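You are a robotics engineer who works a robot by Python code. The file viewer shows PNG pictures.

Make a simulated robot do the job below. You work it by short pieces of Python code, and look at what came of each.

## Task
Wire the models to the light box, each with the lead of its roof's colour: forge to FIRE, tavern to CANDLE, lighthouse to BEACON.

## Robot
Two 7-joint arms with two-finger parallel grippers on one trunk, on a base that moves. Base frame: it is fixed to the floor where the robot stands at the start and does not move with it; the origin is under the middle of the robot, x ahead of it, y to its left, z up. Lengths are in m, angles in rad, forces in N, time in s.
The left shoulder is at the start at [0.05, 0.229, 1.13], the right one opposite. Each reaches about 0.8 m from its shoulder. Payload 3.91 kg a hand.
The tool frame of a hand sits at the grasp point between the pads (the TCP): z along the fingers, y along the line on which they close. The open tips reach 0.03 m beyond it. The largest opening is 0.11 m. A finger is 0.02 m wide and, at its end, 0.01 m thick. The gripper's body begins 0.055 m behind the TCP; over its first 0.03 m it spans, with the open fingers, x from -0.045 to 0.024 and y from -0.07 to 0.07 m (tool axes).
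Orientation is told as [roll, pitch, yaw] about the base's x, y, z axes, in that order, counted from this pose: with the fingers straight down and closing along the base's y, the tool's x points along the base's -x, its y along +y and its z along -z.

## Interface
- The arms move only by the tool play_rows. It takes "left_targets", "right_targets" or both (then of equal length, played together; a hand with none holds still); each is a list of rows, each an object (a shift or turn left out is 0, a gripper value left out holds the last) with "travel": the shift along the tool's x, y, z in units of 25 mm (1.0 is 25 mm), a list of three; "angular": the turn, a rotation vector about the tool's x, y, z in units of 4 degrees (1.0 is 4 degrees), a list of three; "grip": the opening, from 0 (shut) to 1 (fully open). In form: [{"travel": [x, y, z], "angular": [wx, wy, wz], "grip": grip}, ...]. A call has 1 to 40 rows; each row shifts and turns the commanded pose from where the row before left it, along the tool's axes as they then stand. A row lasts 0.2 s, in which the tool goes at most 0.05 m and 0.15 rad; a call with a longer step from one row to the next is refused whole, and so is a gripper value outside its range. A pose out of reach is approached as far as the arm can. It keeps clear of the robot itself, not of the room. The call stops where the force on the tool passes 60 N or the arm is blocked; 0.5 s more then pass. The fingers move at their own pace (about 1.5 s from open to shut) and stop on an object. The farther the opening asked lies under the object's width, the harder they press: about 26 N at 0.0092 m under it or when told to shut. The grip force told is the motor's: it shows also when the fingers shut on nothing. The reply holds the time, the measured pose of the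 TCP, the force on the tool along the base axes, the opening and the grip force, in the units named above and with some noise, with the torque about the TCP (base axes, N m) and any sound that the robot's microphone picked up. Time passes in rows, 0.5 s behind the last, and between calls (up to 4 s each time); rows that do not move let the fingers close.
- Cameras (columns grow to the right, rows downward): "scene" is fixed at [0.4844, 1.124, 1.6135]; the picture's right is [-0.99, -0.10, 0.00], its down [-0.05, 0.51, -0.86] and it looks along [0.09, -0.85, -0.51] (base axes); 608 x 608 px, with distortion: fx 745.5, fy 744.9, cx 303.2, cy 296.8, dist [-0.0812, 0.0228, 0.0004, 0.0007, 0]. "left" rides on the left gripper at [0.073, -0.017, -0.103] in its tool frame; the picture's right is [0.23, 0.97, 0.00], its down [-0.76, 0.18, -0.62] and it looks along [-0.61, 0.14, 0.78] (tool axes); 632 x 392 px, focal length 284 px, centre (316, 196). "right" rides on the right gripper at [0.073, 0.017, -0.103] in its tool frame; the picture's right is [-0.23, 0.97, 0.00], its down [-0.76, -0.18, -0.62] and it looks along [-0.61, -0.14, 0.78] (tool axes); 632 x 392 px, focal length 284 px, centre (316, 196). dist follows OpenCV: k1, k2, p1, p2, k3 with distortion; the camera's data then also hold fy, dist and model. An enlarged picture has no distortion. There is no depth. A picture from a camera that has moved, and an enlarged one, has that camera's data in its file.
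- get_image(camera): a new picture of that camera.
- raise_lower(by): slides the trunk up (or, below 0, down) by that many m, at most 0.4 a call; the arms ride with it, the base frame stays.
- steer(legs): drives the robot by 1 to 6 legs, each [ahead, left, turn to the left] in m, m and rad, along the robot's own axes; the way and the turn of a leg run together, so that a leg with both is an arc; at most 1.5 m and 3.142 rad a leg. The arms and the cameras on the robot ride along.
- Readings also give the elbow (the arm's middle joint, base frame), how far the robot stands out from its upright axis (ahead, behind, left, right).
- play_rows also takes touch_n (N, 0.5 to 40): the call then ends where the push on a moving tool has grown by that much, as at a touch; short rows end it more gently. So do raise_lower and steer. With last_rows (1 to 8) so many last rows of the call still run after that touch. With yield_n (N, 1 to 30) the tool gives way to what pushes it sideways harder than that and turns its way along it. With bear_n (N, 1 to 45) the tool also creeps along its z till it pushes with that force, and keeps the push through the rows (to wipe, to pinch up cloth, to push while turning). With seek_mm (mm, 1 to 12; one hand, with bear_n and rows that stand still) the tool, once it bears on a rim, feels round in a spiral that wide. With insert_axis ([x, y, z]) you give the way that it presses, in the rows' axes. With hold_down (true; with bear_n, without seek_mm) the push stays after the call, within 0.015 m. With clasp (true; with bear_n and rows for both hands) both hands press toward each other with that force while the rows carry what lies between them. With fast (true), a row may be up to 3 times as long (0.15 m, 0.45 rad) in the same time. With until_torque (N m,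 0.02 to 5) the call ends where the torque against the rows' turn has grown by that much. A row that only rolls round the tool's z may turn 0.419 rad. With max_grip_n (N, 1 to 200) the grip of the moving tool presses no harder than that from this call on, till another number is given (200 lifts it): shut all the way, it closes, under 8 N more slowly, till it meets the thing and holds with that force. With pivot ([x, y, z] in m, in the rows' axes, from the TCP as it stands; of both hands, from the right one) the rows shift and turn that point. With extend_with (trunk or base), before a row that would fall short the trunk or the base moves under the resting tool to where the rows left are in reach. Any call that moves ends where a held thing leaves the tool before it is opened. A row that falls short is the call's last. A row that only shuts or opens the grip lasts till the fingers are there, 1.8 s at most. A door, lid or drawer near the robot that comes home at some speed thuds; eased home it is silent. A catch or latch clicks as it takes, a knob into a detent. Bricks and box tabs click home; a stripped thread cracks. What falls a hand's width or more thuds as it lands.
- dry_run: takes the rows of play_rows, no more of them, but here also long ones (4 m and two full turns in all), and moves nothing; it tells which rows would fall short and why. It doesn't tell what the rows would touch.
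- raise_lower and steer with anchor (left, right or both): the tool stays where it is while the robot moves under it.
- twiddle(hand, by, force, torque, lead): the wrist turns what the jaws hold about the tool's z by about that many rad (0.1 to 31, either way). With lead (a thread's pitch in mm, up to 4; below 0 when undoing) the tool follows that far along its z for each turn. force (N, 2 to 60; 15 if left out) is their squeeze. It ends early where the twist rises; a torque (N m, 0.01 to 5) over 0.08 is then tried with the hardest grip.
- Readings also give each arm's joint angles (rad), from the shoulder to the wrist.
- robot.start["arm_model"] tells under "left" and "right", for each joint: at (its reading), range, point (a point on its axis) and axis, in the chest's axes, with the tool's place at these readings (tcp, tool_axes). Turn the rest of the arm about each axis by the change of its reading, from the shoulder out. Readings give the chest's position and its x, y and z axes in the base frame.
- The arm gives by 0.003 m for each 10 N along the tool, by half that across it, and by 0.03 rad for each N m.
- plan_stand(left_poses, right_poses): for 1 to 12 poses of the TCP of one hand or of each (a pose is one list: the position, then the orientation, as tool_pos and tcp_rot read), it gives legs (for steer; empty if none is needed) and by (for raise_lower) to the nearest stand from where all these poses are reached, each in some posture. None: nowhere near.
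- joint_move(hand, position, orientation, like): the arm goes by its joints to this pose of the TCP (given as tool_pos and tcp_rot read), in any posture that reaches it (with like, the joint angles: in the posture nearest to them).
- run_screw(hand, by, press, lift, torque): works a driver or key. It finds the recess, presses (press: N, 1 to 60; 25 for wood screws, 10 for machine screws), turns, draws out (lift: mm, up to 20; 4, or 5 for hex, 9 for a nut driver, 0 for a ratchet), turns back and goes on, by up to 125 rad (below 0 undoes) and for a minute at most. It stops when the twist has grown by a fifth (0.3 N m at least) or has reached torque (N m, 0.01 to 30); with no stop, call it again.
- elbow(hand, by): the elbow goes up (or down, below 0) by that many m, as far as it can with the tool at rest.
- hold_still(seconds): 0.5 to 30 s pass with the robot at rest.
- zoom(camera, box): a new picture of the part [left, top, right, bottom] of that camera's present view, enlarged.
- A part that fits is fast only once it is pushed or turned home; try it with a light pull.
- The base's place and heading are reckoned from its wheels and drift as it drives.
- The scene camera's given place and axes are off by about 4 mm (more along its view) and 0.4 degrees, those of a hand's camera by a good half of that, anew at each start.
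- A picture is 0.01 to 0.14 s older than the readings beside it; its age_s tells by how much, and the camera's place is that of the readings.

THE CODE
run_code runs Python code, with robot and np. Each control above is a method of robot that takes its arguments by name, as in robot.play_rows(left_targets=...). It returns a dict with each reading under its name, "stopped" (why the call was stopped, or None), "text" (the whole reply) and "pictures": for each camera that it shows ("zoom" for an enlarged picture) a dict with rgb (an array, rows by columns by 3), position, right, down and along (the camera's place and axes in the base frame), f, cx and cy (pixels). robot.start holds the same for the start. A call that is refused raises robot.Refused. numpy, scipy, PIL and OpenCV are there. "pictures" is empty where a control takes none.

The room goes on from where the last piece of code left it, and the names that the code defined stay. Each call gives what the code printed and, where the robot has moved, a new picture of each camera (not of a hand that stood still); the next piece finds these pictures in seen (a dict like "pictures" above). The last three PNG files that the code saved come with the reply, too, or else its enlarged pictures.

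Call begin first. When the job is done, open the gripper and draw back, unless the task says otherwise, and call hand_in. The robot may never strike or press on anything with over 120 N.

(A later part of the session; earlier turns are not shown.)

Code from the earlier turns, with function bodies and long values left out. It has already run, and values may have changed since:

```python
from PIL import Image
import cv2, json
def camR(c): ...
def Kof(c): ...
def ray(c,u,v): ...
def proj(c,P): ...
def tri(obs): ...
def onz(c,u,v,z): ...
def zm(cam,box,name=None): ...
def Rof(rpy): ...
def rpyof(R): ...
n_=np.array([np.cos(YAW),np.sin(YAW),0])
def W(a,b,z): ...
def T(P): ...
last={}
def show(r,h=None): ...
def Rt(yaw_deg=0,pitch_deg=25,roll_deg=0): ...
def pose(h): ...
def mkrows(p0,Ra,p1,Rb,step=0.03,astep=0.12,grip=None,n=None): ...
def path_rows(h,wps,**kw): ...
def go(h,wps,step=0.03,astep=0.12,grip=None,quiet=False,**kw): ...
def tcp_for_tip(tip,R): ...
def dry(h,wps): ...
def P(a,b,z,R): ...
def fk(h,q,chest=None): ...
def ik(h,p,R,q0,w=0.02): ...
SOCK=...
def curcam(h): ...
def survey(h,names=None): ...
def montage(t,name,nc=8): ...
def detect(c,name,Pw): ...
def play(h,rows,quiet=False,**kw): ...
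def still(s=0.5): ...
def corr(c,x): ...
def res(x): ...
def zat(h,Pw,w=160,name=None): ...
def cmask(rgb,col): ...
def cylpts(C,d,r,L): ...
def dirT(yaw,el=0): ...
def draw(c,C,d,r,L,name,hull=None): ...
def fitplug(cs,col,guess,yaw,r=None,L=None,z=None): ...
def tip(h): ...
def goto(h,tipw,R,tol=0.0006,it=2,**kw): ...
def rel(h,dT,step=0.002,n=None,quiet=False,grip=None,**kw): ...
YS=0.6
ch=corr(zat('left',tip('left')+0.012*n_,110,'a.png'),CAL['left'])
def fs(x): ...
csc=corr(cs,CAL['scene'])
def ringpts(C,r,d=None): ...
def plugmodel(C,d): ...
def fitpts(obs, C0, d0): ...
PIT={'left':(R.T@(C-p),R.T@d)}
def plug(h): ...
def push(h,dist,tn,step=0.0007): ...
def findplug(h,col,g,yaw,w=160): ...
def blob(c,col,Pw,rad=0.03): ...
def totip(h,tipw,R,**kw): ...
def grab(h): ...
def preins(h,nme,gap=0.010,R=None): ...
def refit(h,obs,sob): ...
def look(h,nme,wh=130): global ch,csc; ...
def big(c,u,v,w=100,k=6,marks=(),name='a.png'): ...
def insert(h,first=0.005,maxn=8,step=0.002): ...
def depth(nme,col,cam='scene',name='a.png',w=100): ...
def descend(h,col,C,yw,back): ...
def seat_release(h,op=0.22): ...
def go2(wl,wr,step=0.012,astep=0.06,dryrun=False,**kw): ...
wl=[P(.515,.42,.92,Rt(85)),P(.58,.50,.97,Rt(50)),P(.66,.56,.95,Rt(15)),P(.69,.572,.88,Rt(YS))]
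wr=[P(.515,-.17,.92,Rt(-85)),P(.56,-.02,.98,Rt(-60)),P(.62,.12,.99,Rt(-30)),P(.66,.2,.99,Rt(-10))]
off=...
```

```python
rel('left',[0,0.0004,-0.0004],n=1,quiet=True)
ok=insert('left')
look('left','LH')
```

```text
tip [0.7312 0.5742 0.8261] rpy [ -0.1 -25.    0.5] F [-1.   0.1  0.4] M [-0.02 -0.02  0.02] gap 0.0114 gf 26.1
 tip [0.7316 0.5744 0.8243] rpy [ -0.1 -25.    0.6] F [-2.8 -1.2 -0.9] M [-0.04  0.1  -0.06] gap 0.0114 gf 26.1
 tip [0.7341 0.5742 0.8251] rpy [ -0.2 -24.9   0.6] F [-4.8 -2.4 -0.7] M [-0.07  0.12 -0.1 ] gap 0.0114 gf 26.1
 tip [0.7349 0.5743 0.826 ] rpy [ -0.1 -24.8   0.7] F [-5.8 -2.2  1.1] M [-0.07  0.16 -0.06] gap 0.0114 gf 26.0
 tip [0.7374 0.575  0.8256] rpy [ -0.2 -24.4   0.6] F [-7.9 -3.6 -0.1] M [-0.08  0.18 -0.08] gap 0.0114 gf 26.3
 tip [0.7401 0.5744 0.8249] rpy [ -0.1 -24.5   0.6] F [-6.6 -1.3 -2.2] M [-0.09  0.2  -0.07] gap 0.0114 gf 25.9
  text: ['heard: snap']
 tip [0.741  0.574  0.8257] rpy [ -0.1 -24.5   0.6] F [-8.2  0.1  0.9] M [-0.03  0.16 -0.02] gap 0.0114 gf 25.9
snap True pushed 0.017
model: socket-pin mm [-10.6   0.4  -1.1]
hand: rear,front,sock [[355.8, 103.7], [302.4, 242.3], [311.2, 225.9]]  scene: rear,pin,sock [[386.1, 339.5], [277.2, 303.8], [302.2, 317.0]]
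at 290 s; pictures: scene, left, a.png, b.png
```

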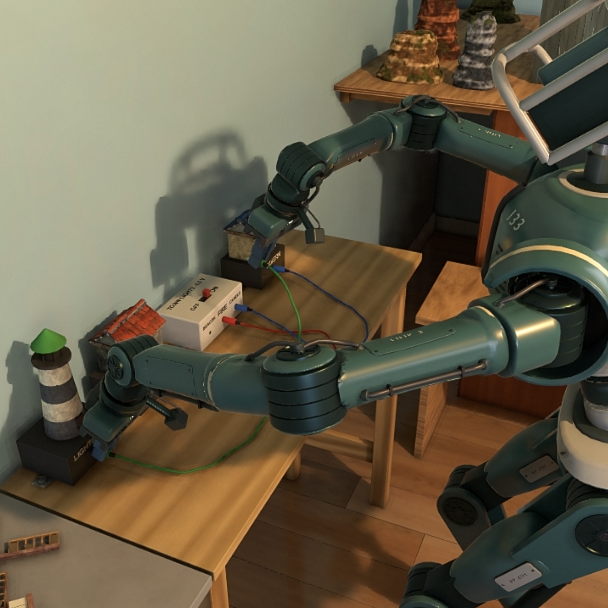

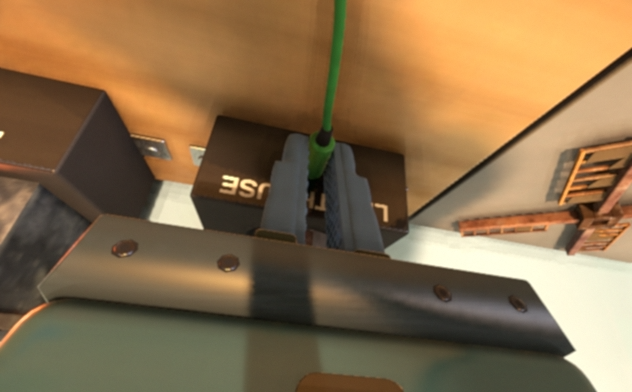

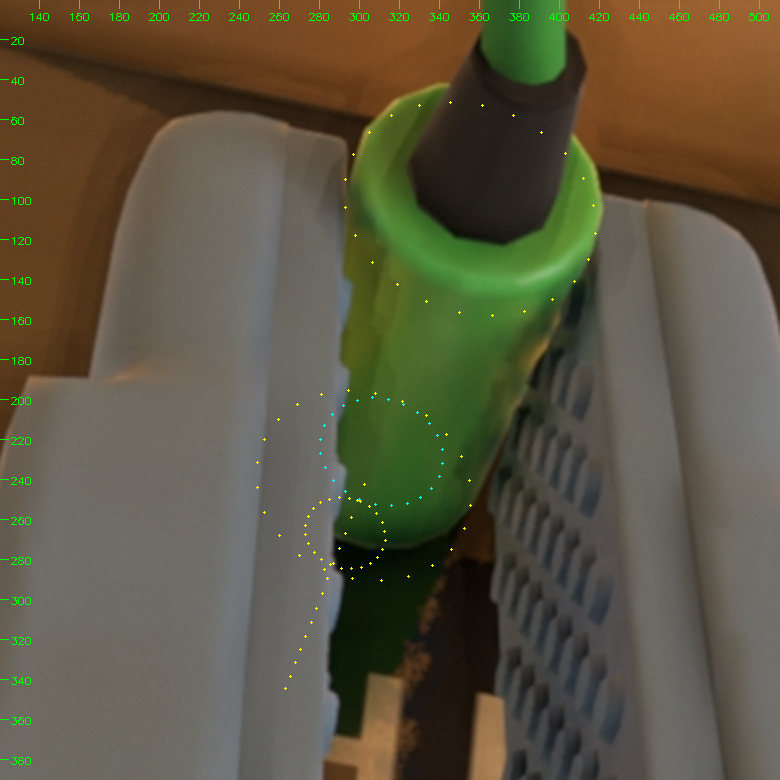

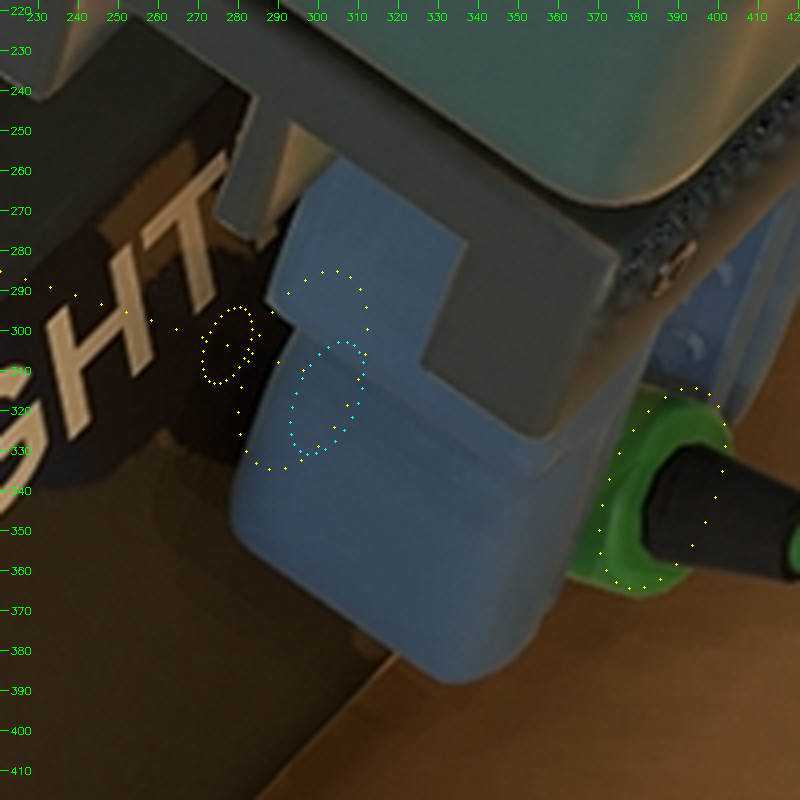

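```python
seat_release('left')
wps=[P(.64,.58,.93,Rt(15)),P(.42,.68,.90,Rt(55,10)),P(.27,.71,.86,Rt(70,10))]
dry('left',wps)
r=go('left',wps,step=0.025)
depth('LH','green',name='c.png')
c=zm('scene',[80,230,400,550],'a.png')
```

```text
t 291.3 stopped: stopped in row 5 (left hand): the force on the tool changed by as much as was asked; the commanded pose now lies on the row's line, as far along as the tool got
  left T [0.7287 0.5738 0.8528] rpy [  0.1 -24.4 -17.4] F(T) [-3.2  0.4  0.7] gap 0.0114 gf 26.0 q [1.515, 0.834, -1.85, 1.155, -1.642, 0.862, -2.742] elb [0.371 0.64  1.115]
  text: ["stopped in row 5 (left hand): the force on the tool changed by as much as was asked; the commanded pose now lies on the row's line, as far along as the tool got"]
 tip [0.741  0.574  0.8255] rpy [  0.1 -24.4   0.4] F [-3.2  0.4  0.7] M [-0.03  0.03 -0.03] gap 0.0114 gf 26.0
after seat [-4.1 -0.8 -0.7]
pull 0.003 [ 4.2  0.7 -3.3] [0.7392 0.5747 0.8251]
 tip [0.7391 0.5746 0.8252] rpy [ -0.2 -24.9   0.7] F [-4.1  1.5  1.2] M [0.02 0.07 0.02] gap 0.0114 gf 26.0
 tip [0.7344 0.574  0.8662] rpy [  0.1 -25.3   0.6] F [-0.3  1.   0.7] M [0.   0.   0.01] gap 0.0242 gf 0.0
left 4 every row is in reach
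t 301.5 stopped: None
  left T [0.2686 0.7064 0.8906] rpy [  0.2 -10.   52. ] F(T) [-0.  -0.5 -0.8] gap 0.0242 gf 0.0 q [1.768, 2.314, -1.88, 2.323, -1.946, 1.492, -1.89] elb [-0.04   0.662  1.09 ]
at 301 s; pictures: scene, left, c.png, a.png
```

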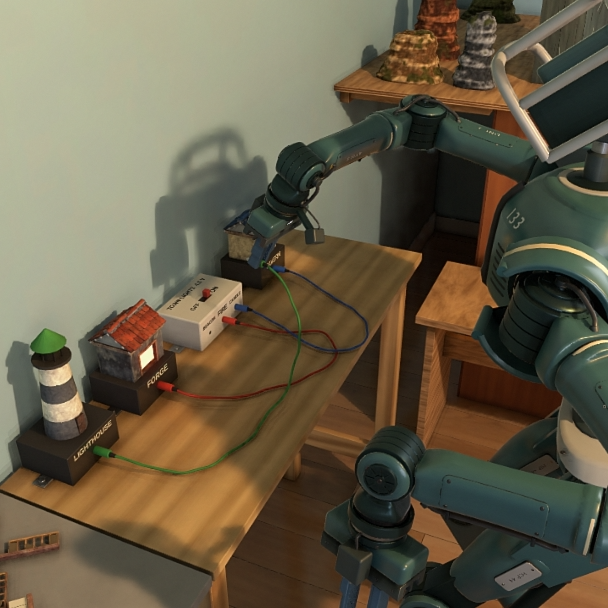

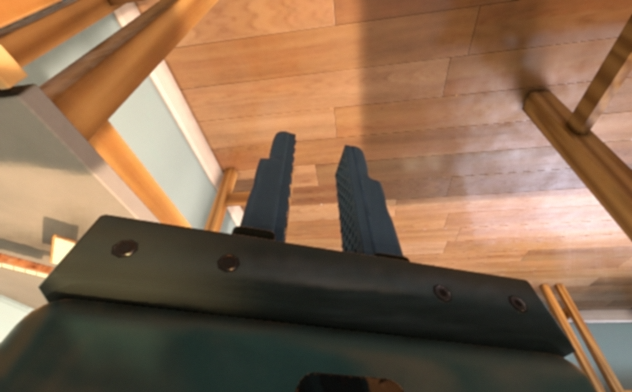

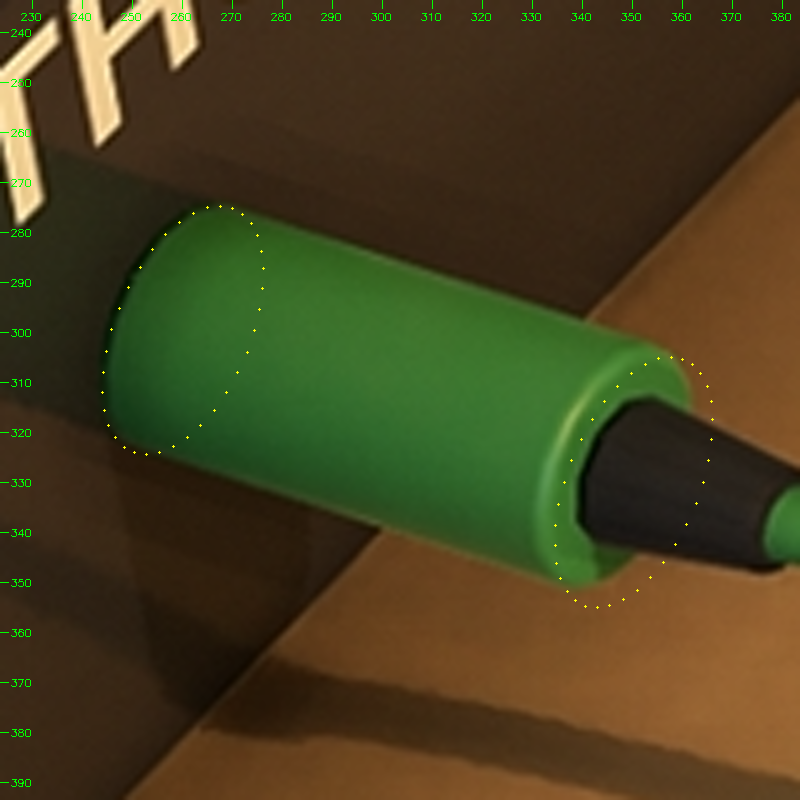

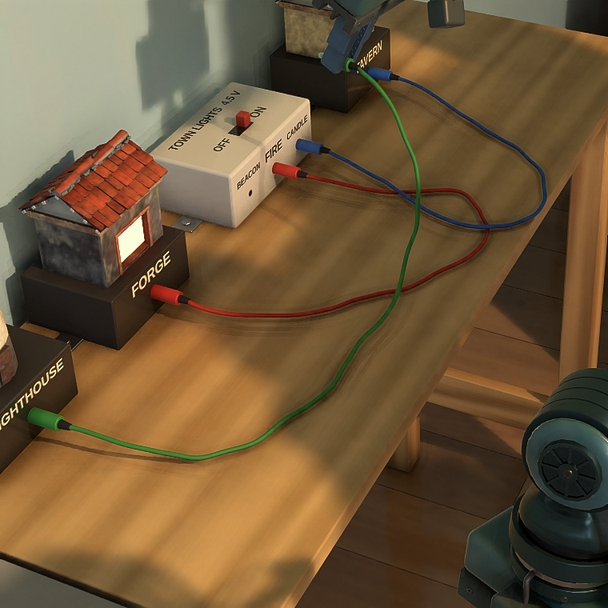

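```python
wps=[P(.69,.218,.95,Rt(YS)),P(.705,.216,.86,Rt(YS)),preins('right','BE',0.012)]
dry('right',wps+[preins('right','BE',-0.014)])
r=go('right',wps,step=0.008,astep=0.06)
still(); look('right','BE')
```

```text
right 4 every row is in reach
t 306.9 stopped: None
  right T [0.7121 0.2131 0.8523] rpy [ -0.2 -25.  -17.2] F(T) [-1.  -0.1 -0.3] gap 0.0115 gf 25.9 q [1.471, 0.024, -1.806, 1.025, -1.944, 1.11, -1.991] elb [ 0.461 -0.023  1.101]
model: socket-pin mm [10.7  2.4 -1. ]
hand: rear,front,sock [[283.6, 94.5], [336.6, 243.3], [380.6, 311.6]]  scene: rear,pin,sock [[386.2, 339.7], [289.9, 315.2], [249.7, 312.2]]
at 307 s; pictures: scene, right, a.png, b.png
```

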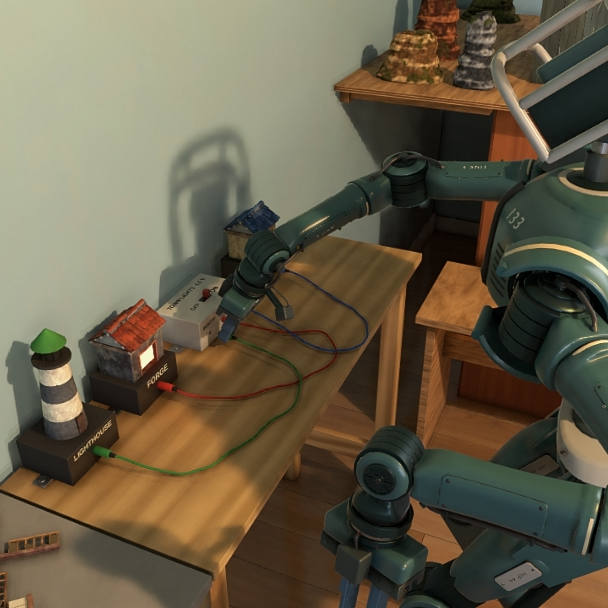

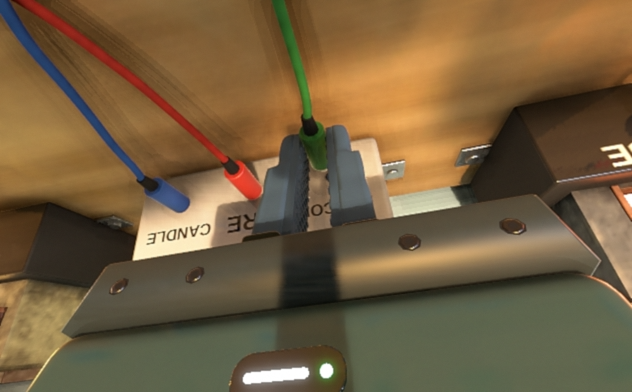

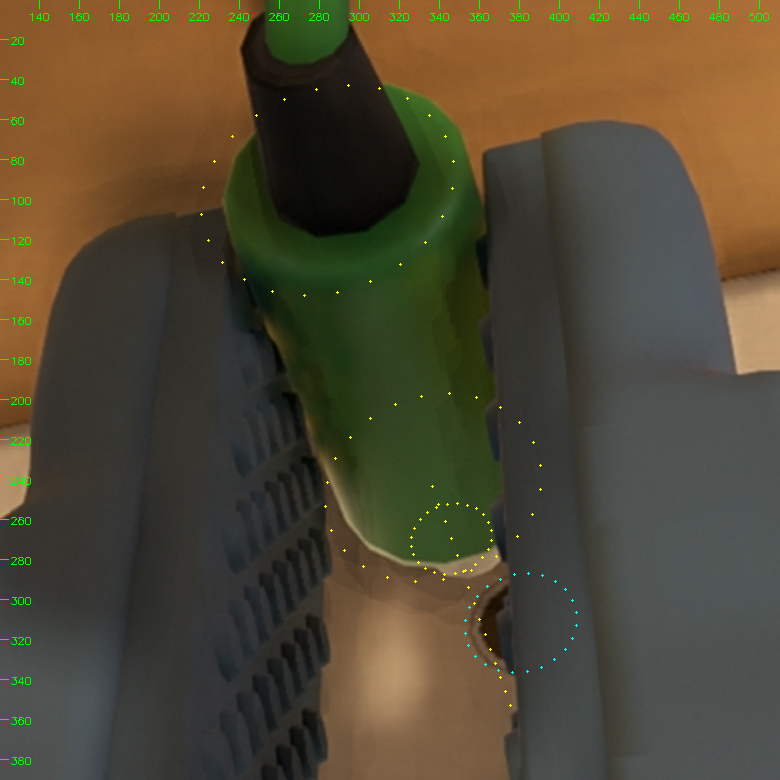

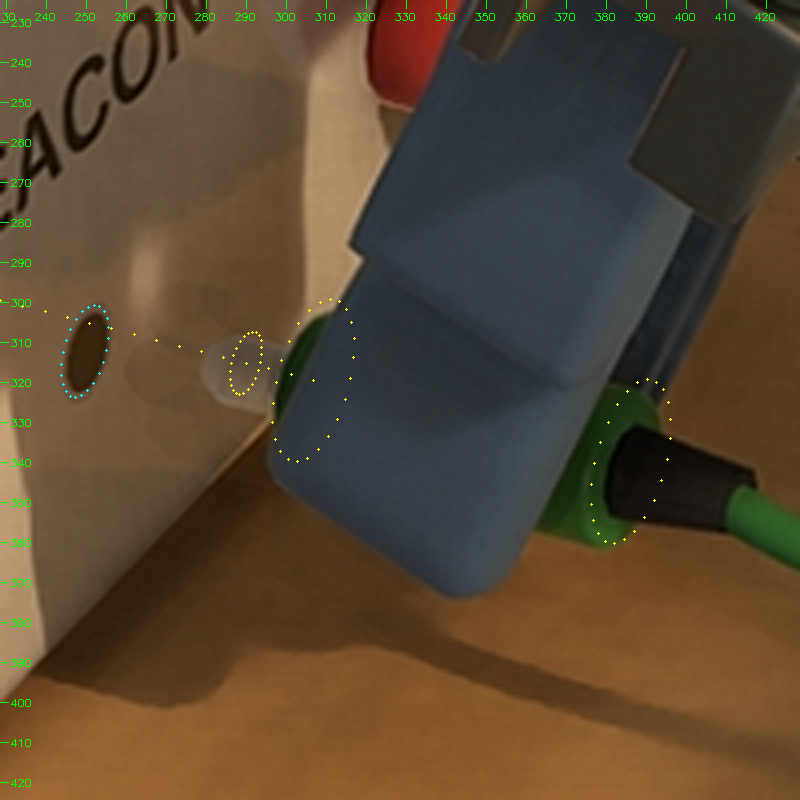

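```python
off=refit('right',[(ch,-.014,294,91),(ch,.014,344,237),(csc,-.014,383.5,341.5),(csc,.02,287,317.5)],[(ch,384.5,311.6),(csc,249.8,312.5)])
rel('right',[off[0]-0.004,off[1],off[2]+0.0003],step=0.002)
still(); look('right','BE')
```

```text
plug C [0.7253 0.2136 0.8298] yaw,el [ 0.5 -0.4] res mm [-0.1  0.1  0.   0.3  0.   0.2  0.1  0.2]
socket [0.7576 0.2158 0.8296] [0.0, 0.0] socket-pin mm [ 9.9  2.  -0. ] PIT (array([-0.0027,  0.0002,  0.0259]), array([-0.9028, -0.0016,  0.4301]))
 tip [0.7302 0.2159 0.8241] rpy [ -0.1 -25.    0.6] F [-1.  -0.6 -0.7] M [ 0.01  0.   -0.02] gap 0.0115 gf 26.3
model: socket-pin mm [ 4.9 -1.3  0.5]
hand: rear,front,sock [[282.4, 95.5], [334.5, 244.7], [344.7, 307.0]]  scene: rear,pin,sock [[388.7, 338.8], [292.8, 314.9], [274.1, 306.1]]
at 309 s; pictures: scene, right, a.png, b.png
```

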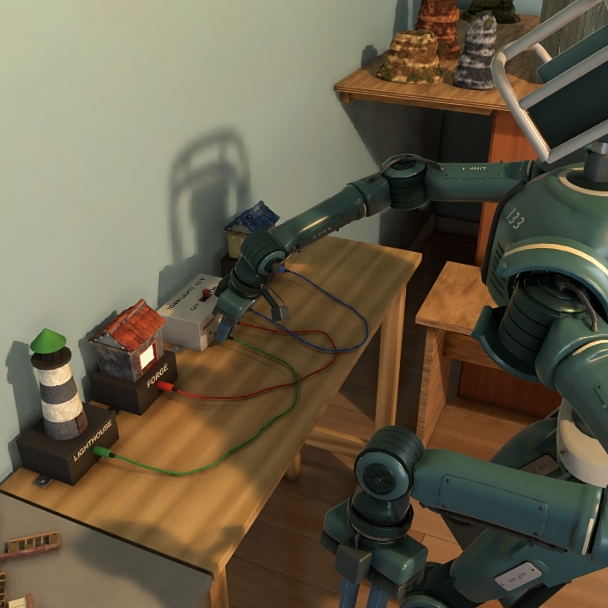

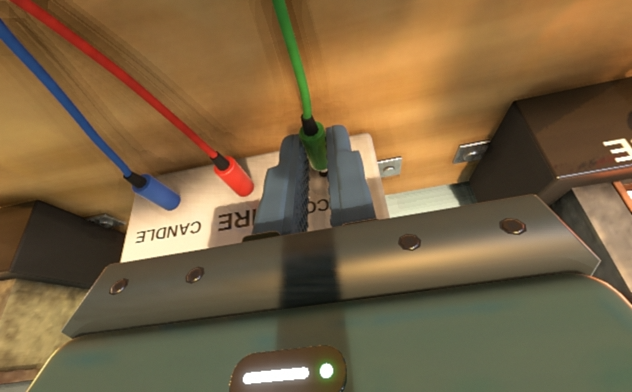

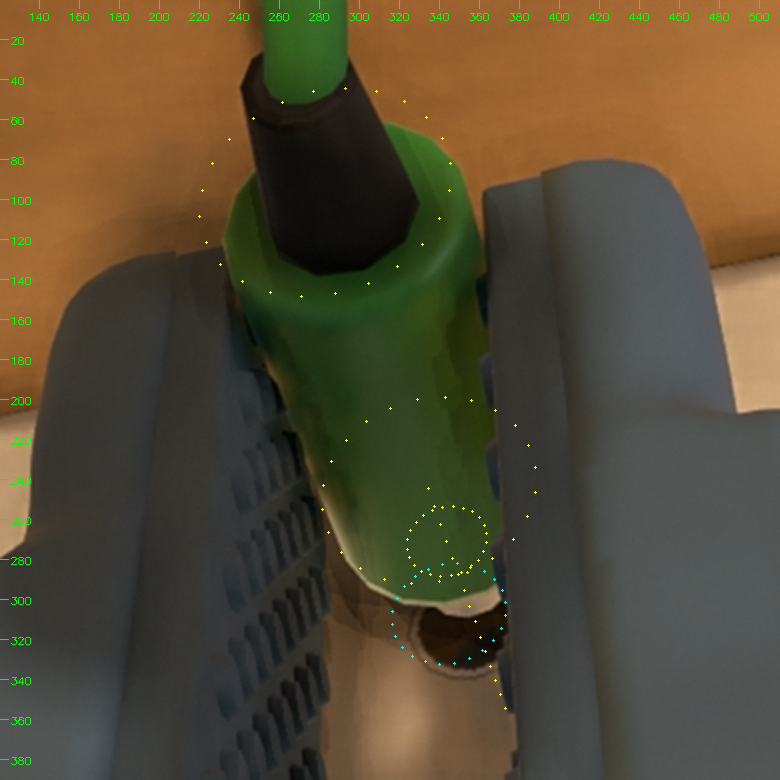

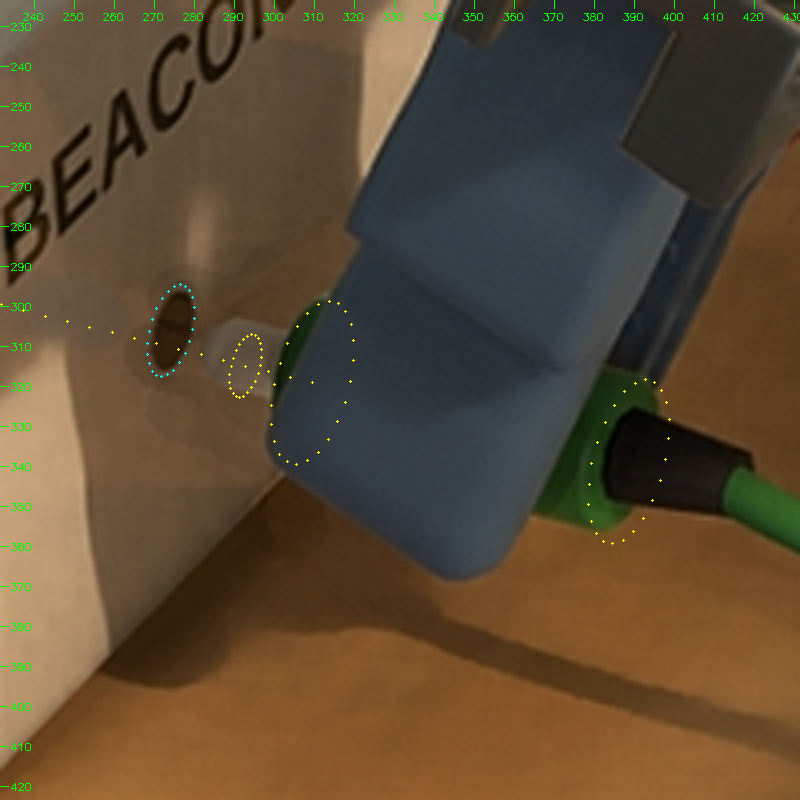

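```python
rel('right',[0,-0.0009,-0.0001],n=1,quiet=True)
ok=insert('right')
look('right','BE')
```

```text
tip [0.7345 0.215  0.8256] rpy [ -0.1 -24.9   0.7] F [-1.3  1.2 -0.5] M [0.05 0.06 0.02] gap 0.0115 gf 25.8
 tip [0.7361 0.2155 0.8245] rpy [ -0.1 -24.8   0.7] F [-2.1  2.3  0. ] M [0.02 0.09 0.05] gap 0.0115 gf 26.1
 tip [0.7368 0.2155 0.8249] rpy [ -0.1 -24.8   0.6] F [-4.3  0.5  0.4] M [0.02 0.12 0.01] gap 0.0115 gf 25.8
 tip [0.7392 0.2158 0.8255] rpy [ -0.2 -24.5   0.6] F [-6.  -0.  -1.5] M [-0.01  0.16 -0.04] gap 0.0115 gf 25.7
 tip [0.74   0.2169 0.8247] rpy [ -0.2 -24.4   0.6] F [-8.7 -0.7 -1.2] M [-0.01  0.25 -0.04] gap 0.0115 gf 25.9
  text: ['heard: snap']
 tip [0.7428 0.2165 0.8245] rpy [ -0.1 -24.4   0.6] F [-7.9  0.6 -1.1] M [-0.01  0.21 -0.01] gap 0.0115 gf 25.8
snap True pushed 0.015000000000000001
model: socket-pin mm [-8.  -1.7  0.5]
hand: rear,front,sock [[284.5, 97.6], [332.2, 247.0], [319.5, 254.1]]  scene: rear,pin,sock [[387.9, 334.5], [292.7, 311.8], [310.6, 312.0]]
at 316 s; pictures: scene, right, a.png, b.png
```

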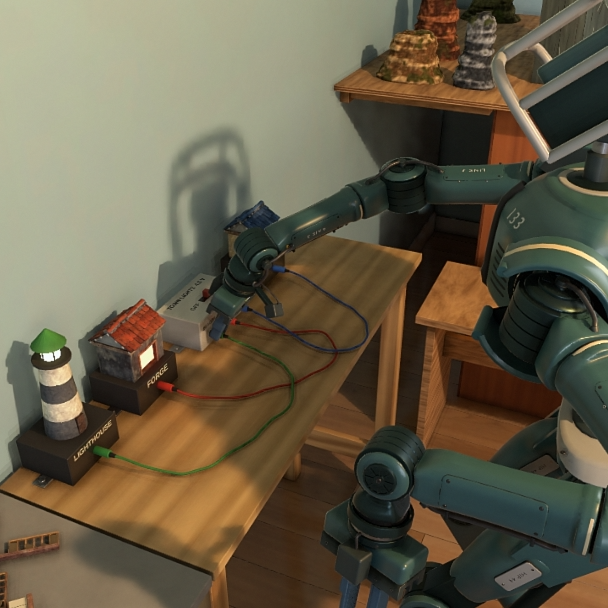

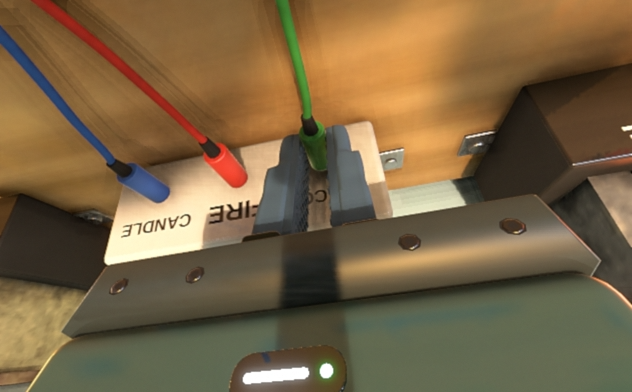

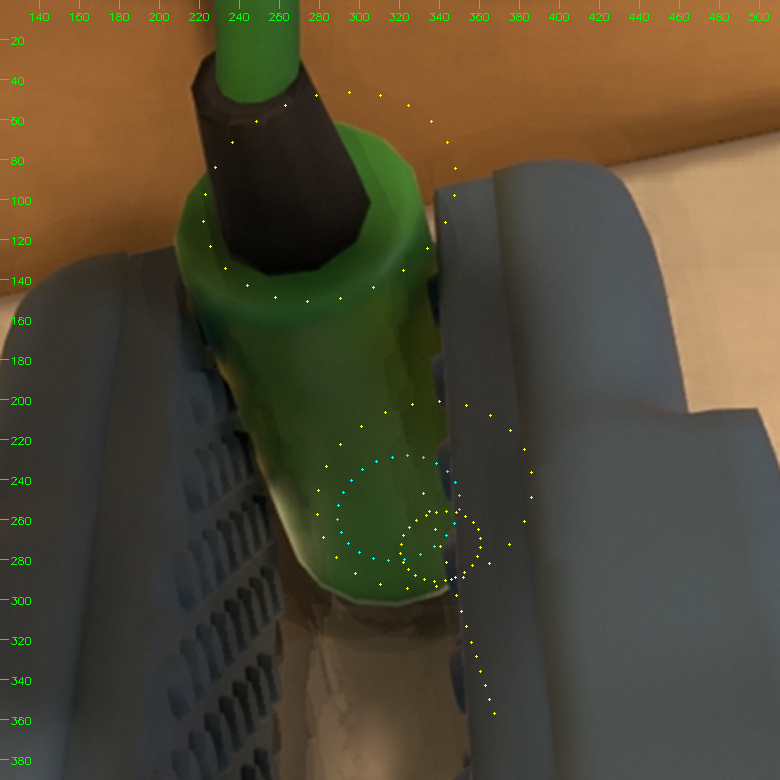

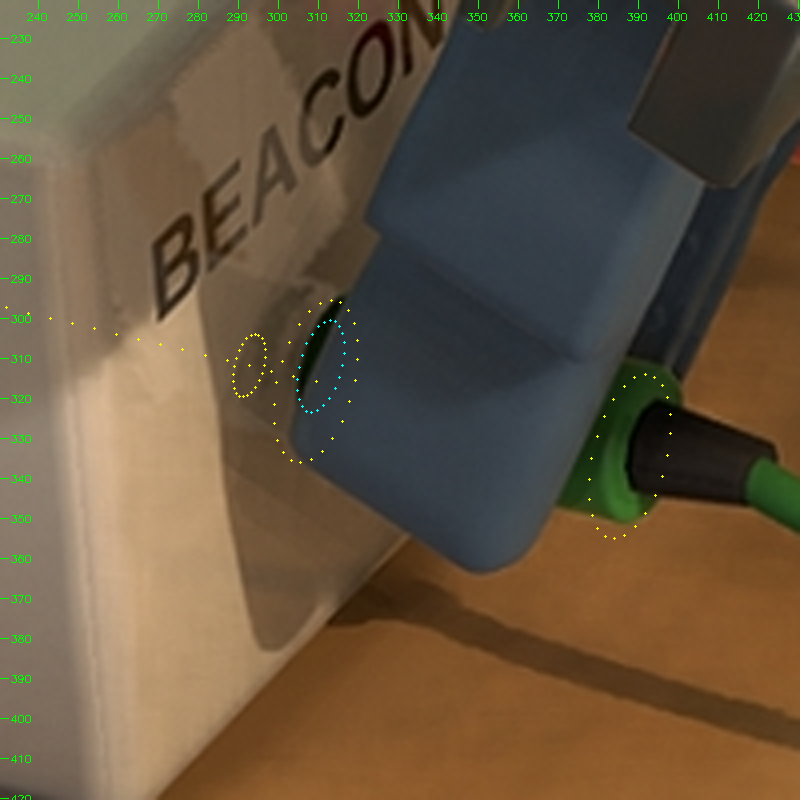

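```python
seat_release('right')
r=go('right',[P(.66,.17,.95,Rt(0))],step=0.02)
still()
zat('right',SOCK['FI']-0.02*n_,220,'c.png')
r=go('right',[P(.52,-.08,1.02,Rt(0,15))],step=0.025,grip=1.0)
rel('left',[0,0,0],n=1,grip=1.0)
r=still(8)
tiles=[]
for nme in ['LH','FO','BE','FI','CA','TA']:
    depth(nme,None,name='t.png'); tiles.append(cv2.resize(np.array(Image.open('t.png')),(400,400),interpolation=cv2.INTER_AREA))
import os; os.remove('t.png')
montage(tiles,'b.png',3)
c=zm('scene',[0,170,400,570],'a.png')
```

```text
t 317.9 stopped: stopped in row 7 (right hand): the force on the tool changed by as much as was asked; the commanded pose now lies on the row's line, as far along as the tool got
  right T [0.7326 0.2164 0.8514] rpy [ -0.2 -24.5 -17.1] F(T) [-1.9  0.6  0.1] gap 0.0115 gf 26.1 q [1.454, -0.035, -1.785, 0.866, -1.901, 1.093, -2.103] elb [ 0.458 -0.003  1.094]
  text: ["stopped in row 7 (right hand): the force on the tool changed by as much as was asked; the commanded pose now lies on the row's line, as far along as the tool got"]
 tip [0.745  0.2165 0.8241] rpy [ -0.2 -24.5   0.7] F [-1.9  0.6  0.1] M [-0.01  0.07  0.01] gap 0.0115 gf 26.1
after seat [-2.7 -0.5 -2. ]
pull 0.0023 [ 2.   1.3 -2.9] [0.7449 0.2164 0.824 ]
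 tip [0.745  0.2164 0.8241] rpy [  0.1 -24.5   0.4] F [-2.3  0.1 -3. ] M [-0.03  0.15  0.  ] gap 0.0115 gf 26.2
 tip [0.7359 0.2162 0.8649] rpy [  0.2 -25.    0.3] F [ 1.3 -0.5 -0.1] M [-0.   -0.02  0.01] gap 0.0239 gf 0.0
t 325.0 stopped: None
  right T [0.6489 0.1706 0.9782] rpy [ -0.2 -25.1 -17.2] F(T) [ 0.6  0.6 -0.4] gap 0.0239 gf 0.1 q [1.721, 0.3, -1.719, 1.552, -1.848, 1.342, -1.84] elb [ 0.451 -0.105  1.176]
t 328.3 stopped: None
  right T [ 0.5109 -0.081   1.0475] rpy [  0.  -14.9 -18.2] F(T) [ 0.6 -0.  -0.3] gap 0.1099 gf 0.1 q [1.904, 1.192, -1.611, 2.147, -1.536, 1.581, -2.175] elb [ 0.282 -0.315  1.18 ]
 tip [0.2706 0.7114 0.8613] rpy [  0.3 -10.   69.8] F [-0.2  0.7  0. ] M [-0.01 -0.   -0.02] gap 0.11 gf 0.1
at 338 s; pictures: scene, right, left, c.png, b.png, a.png
```

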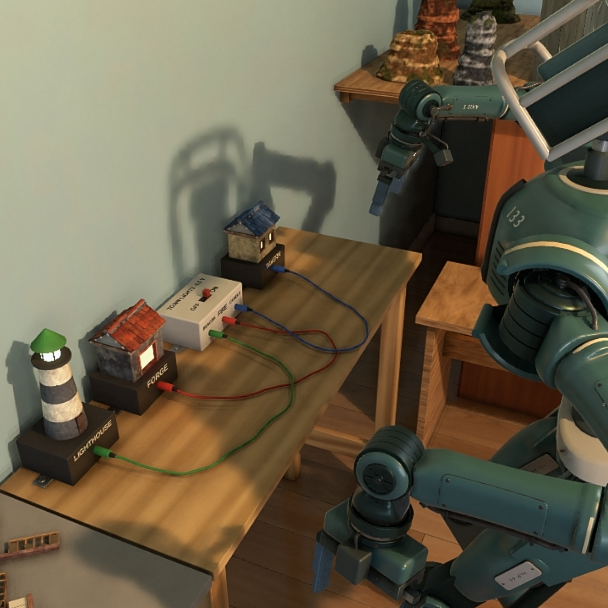

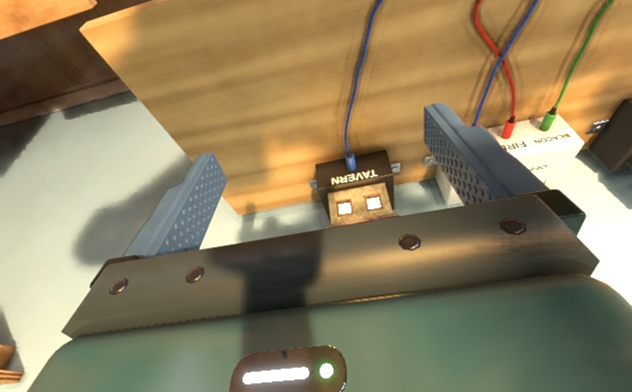

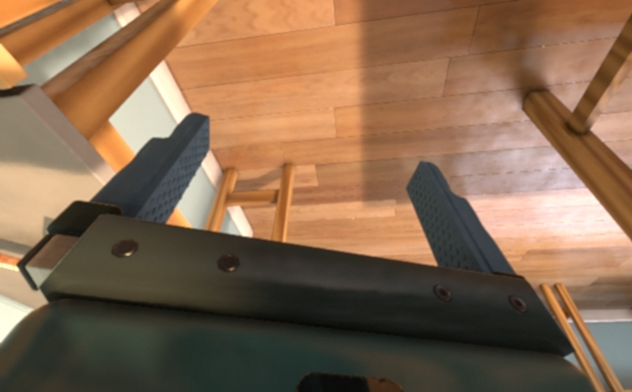

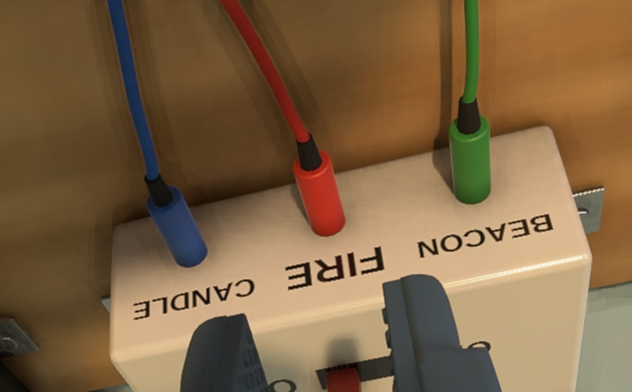

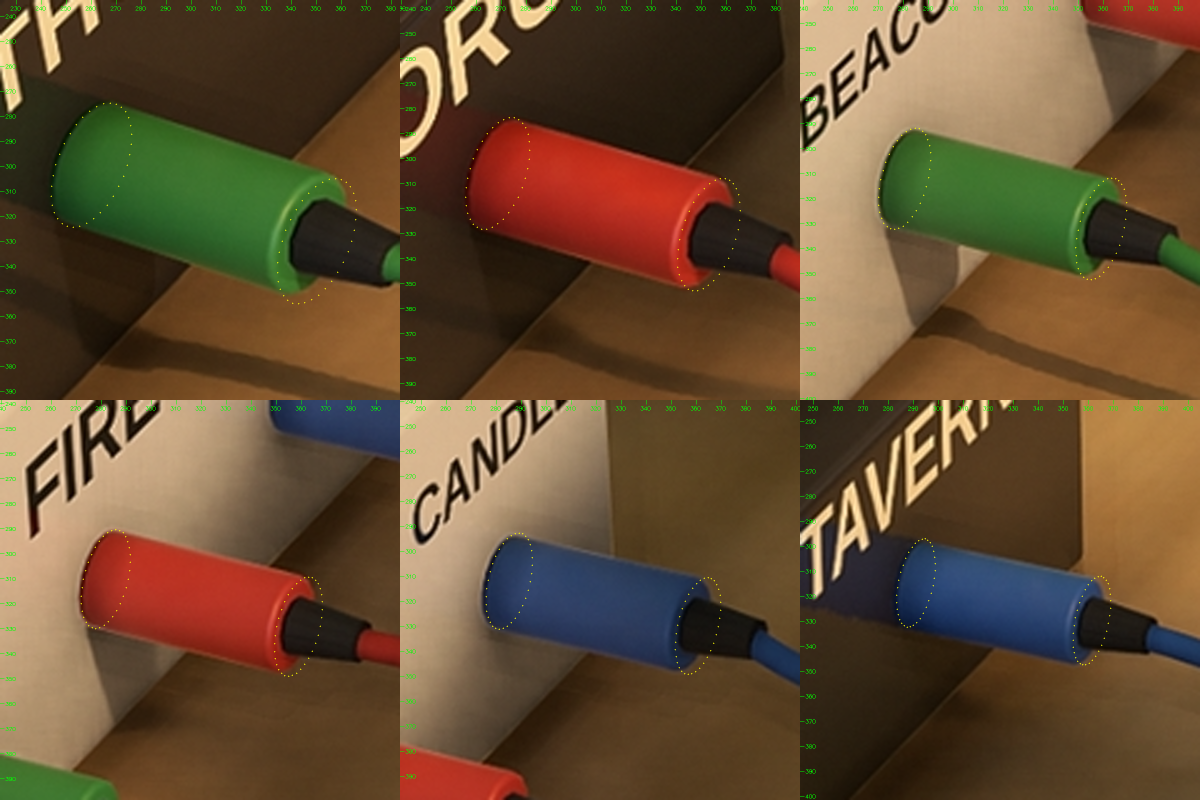

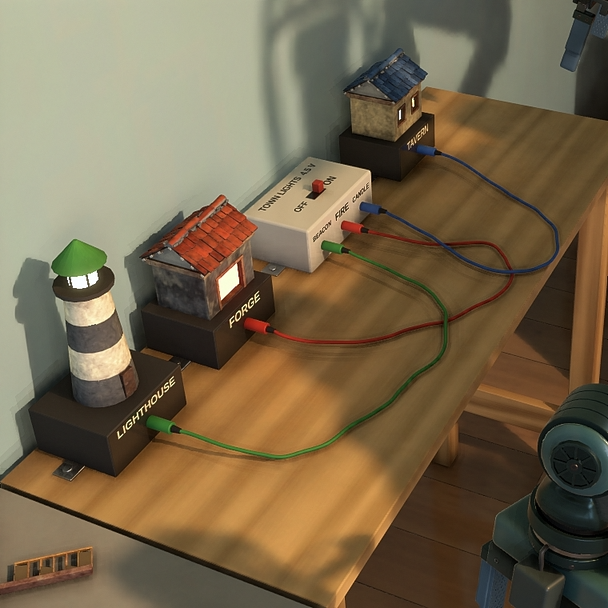

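Request:
hand_in()

```text
Handed in.
```

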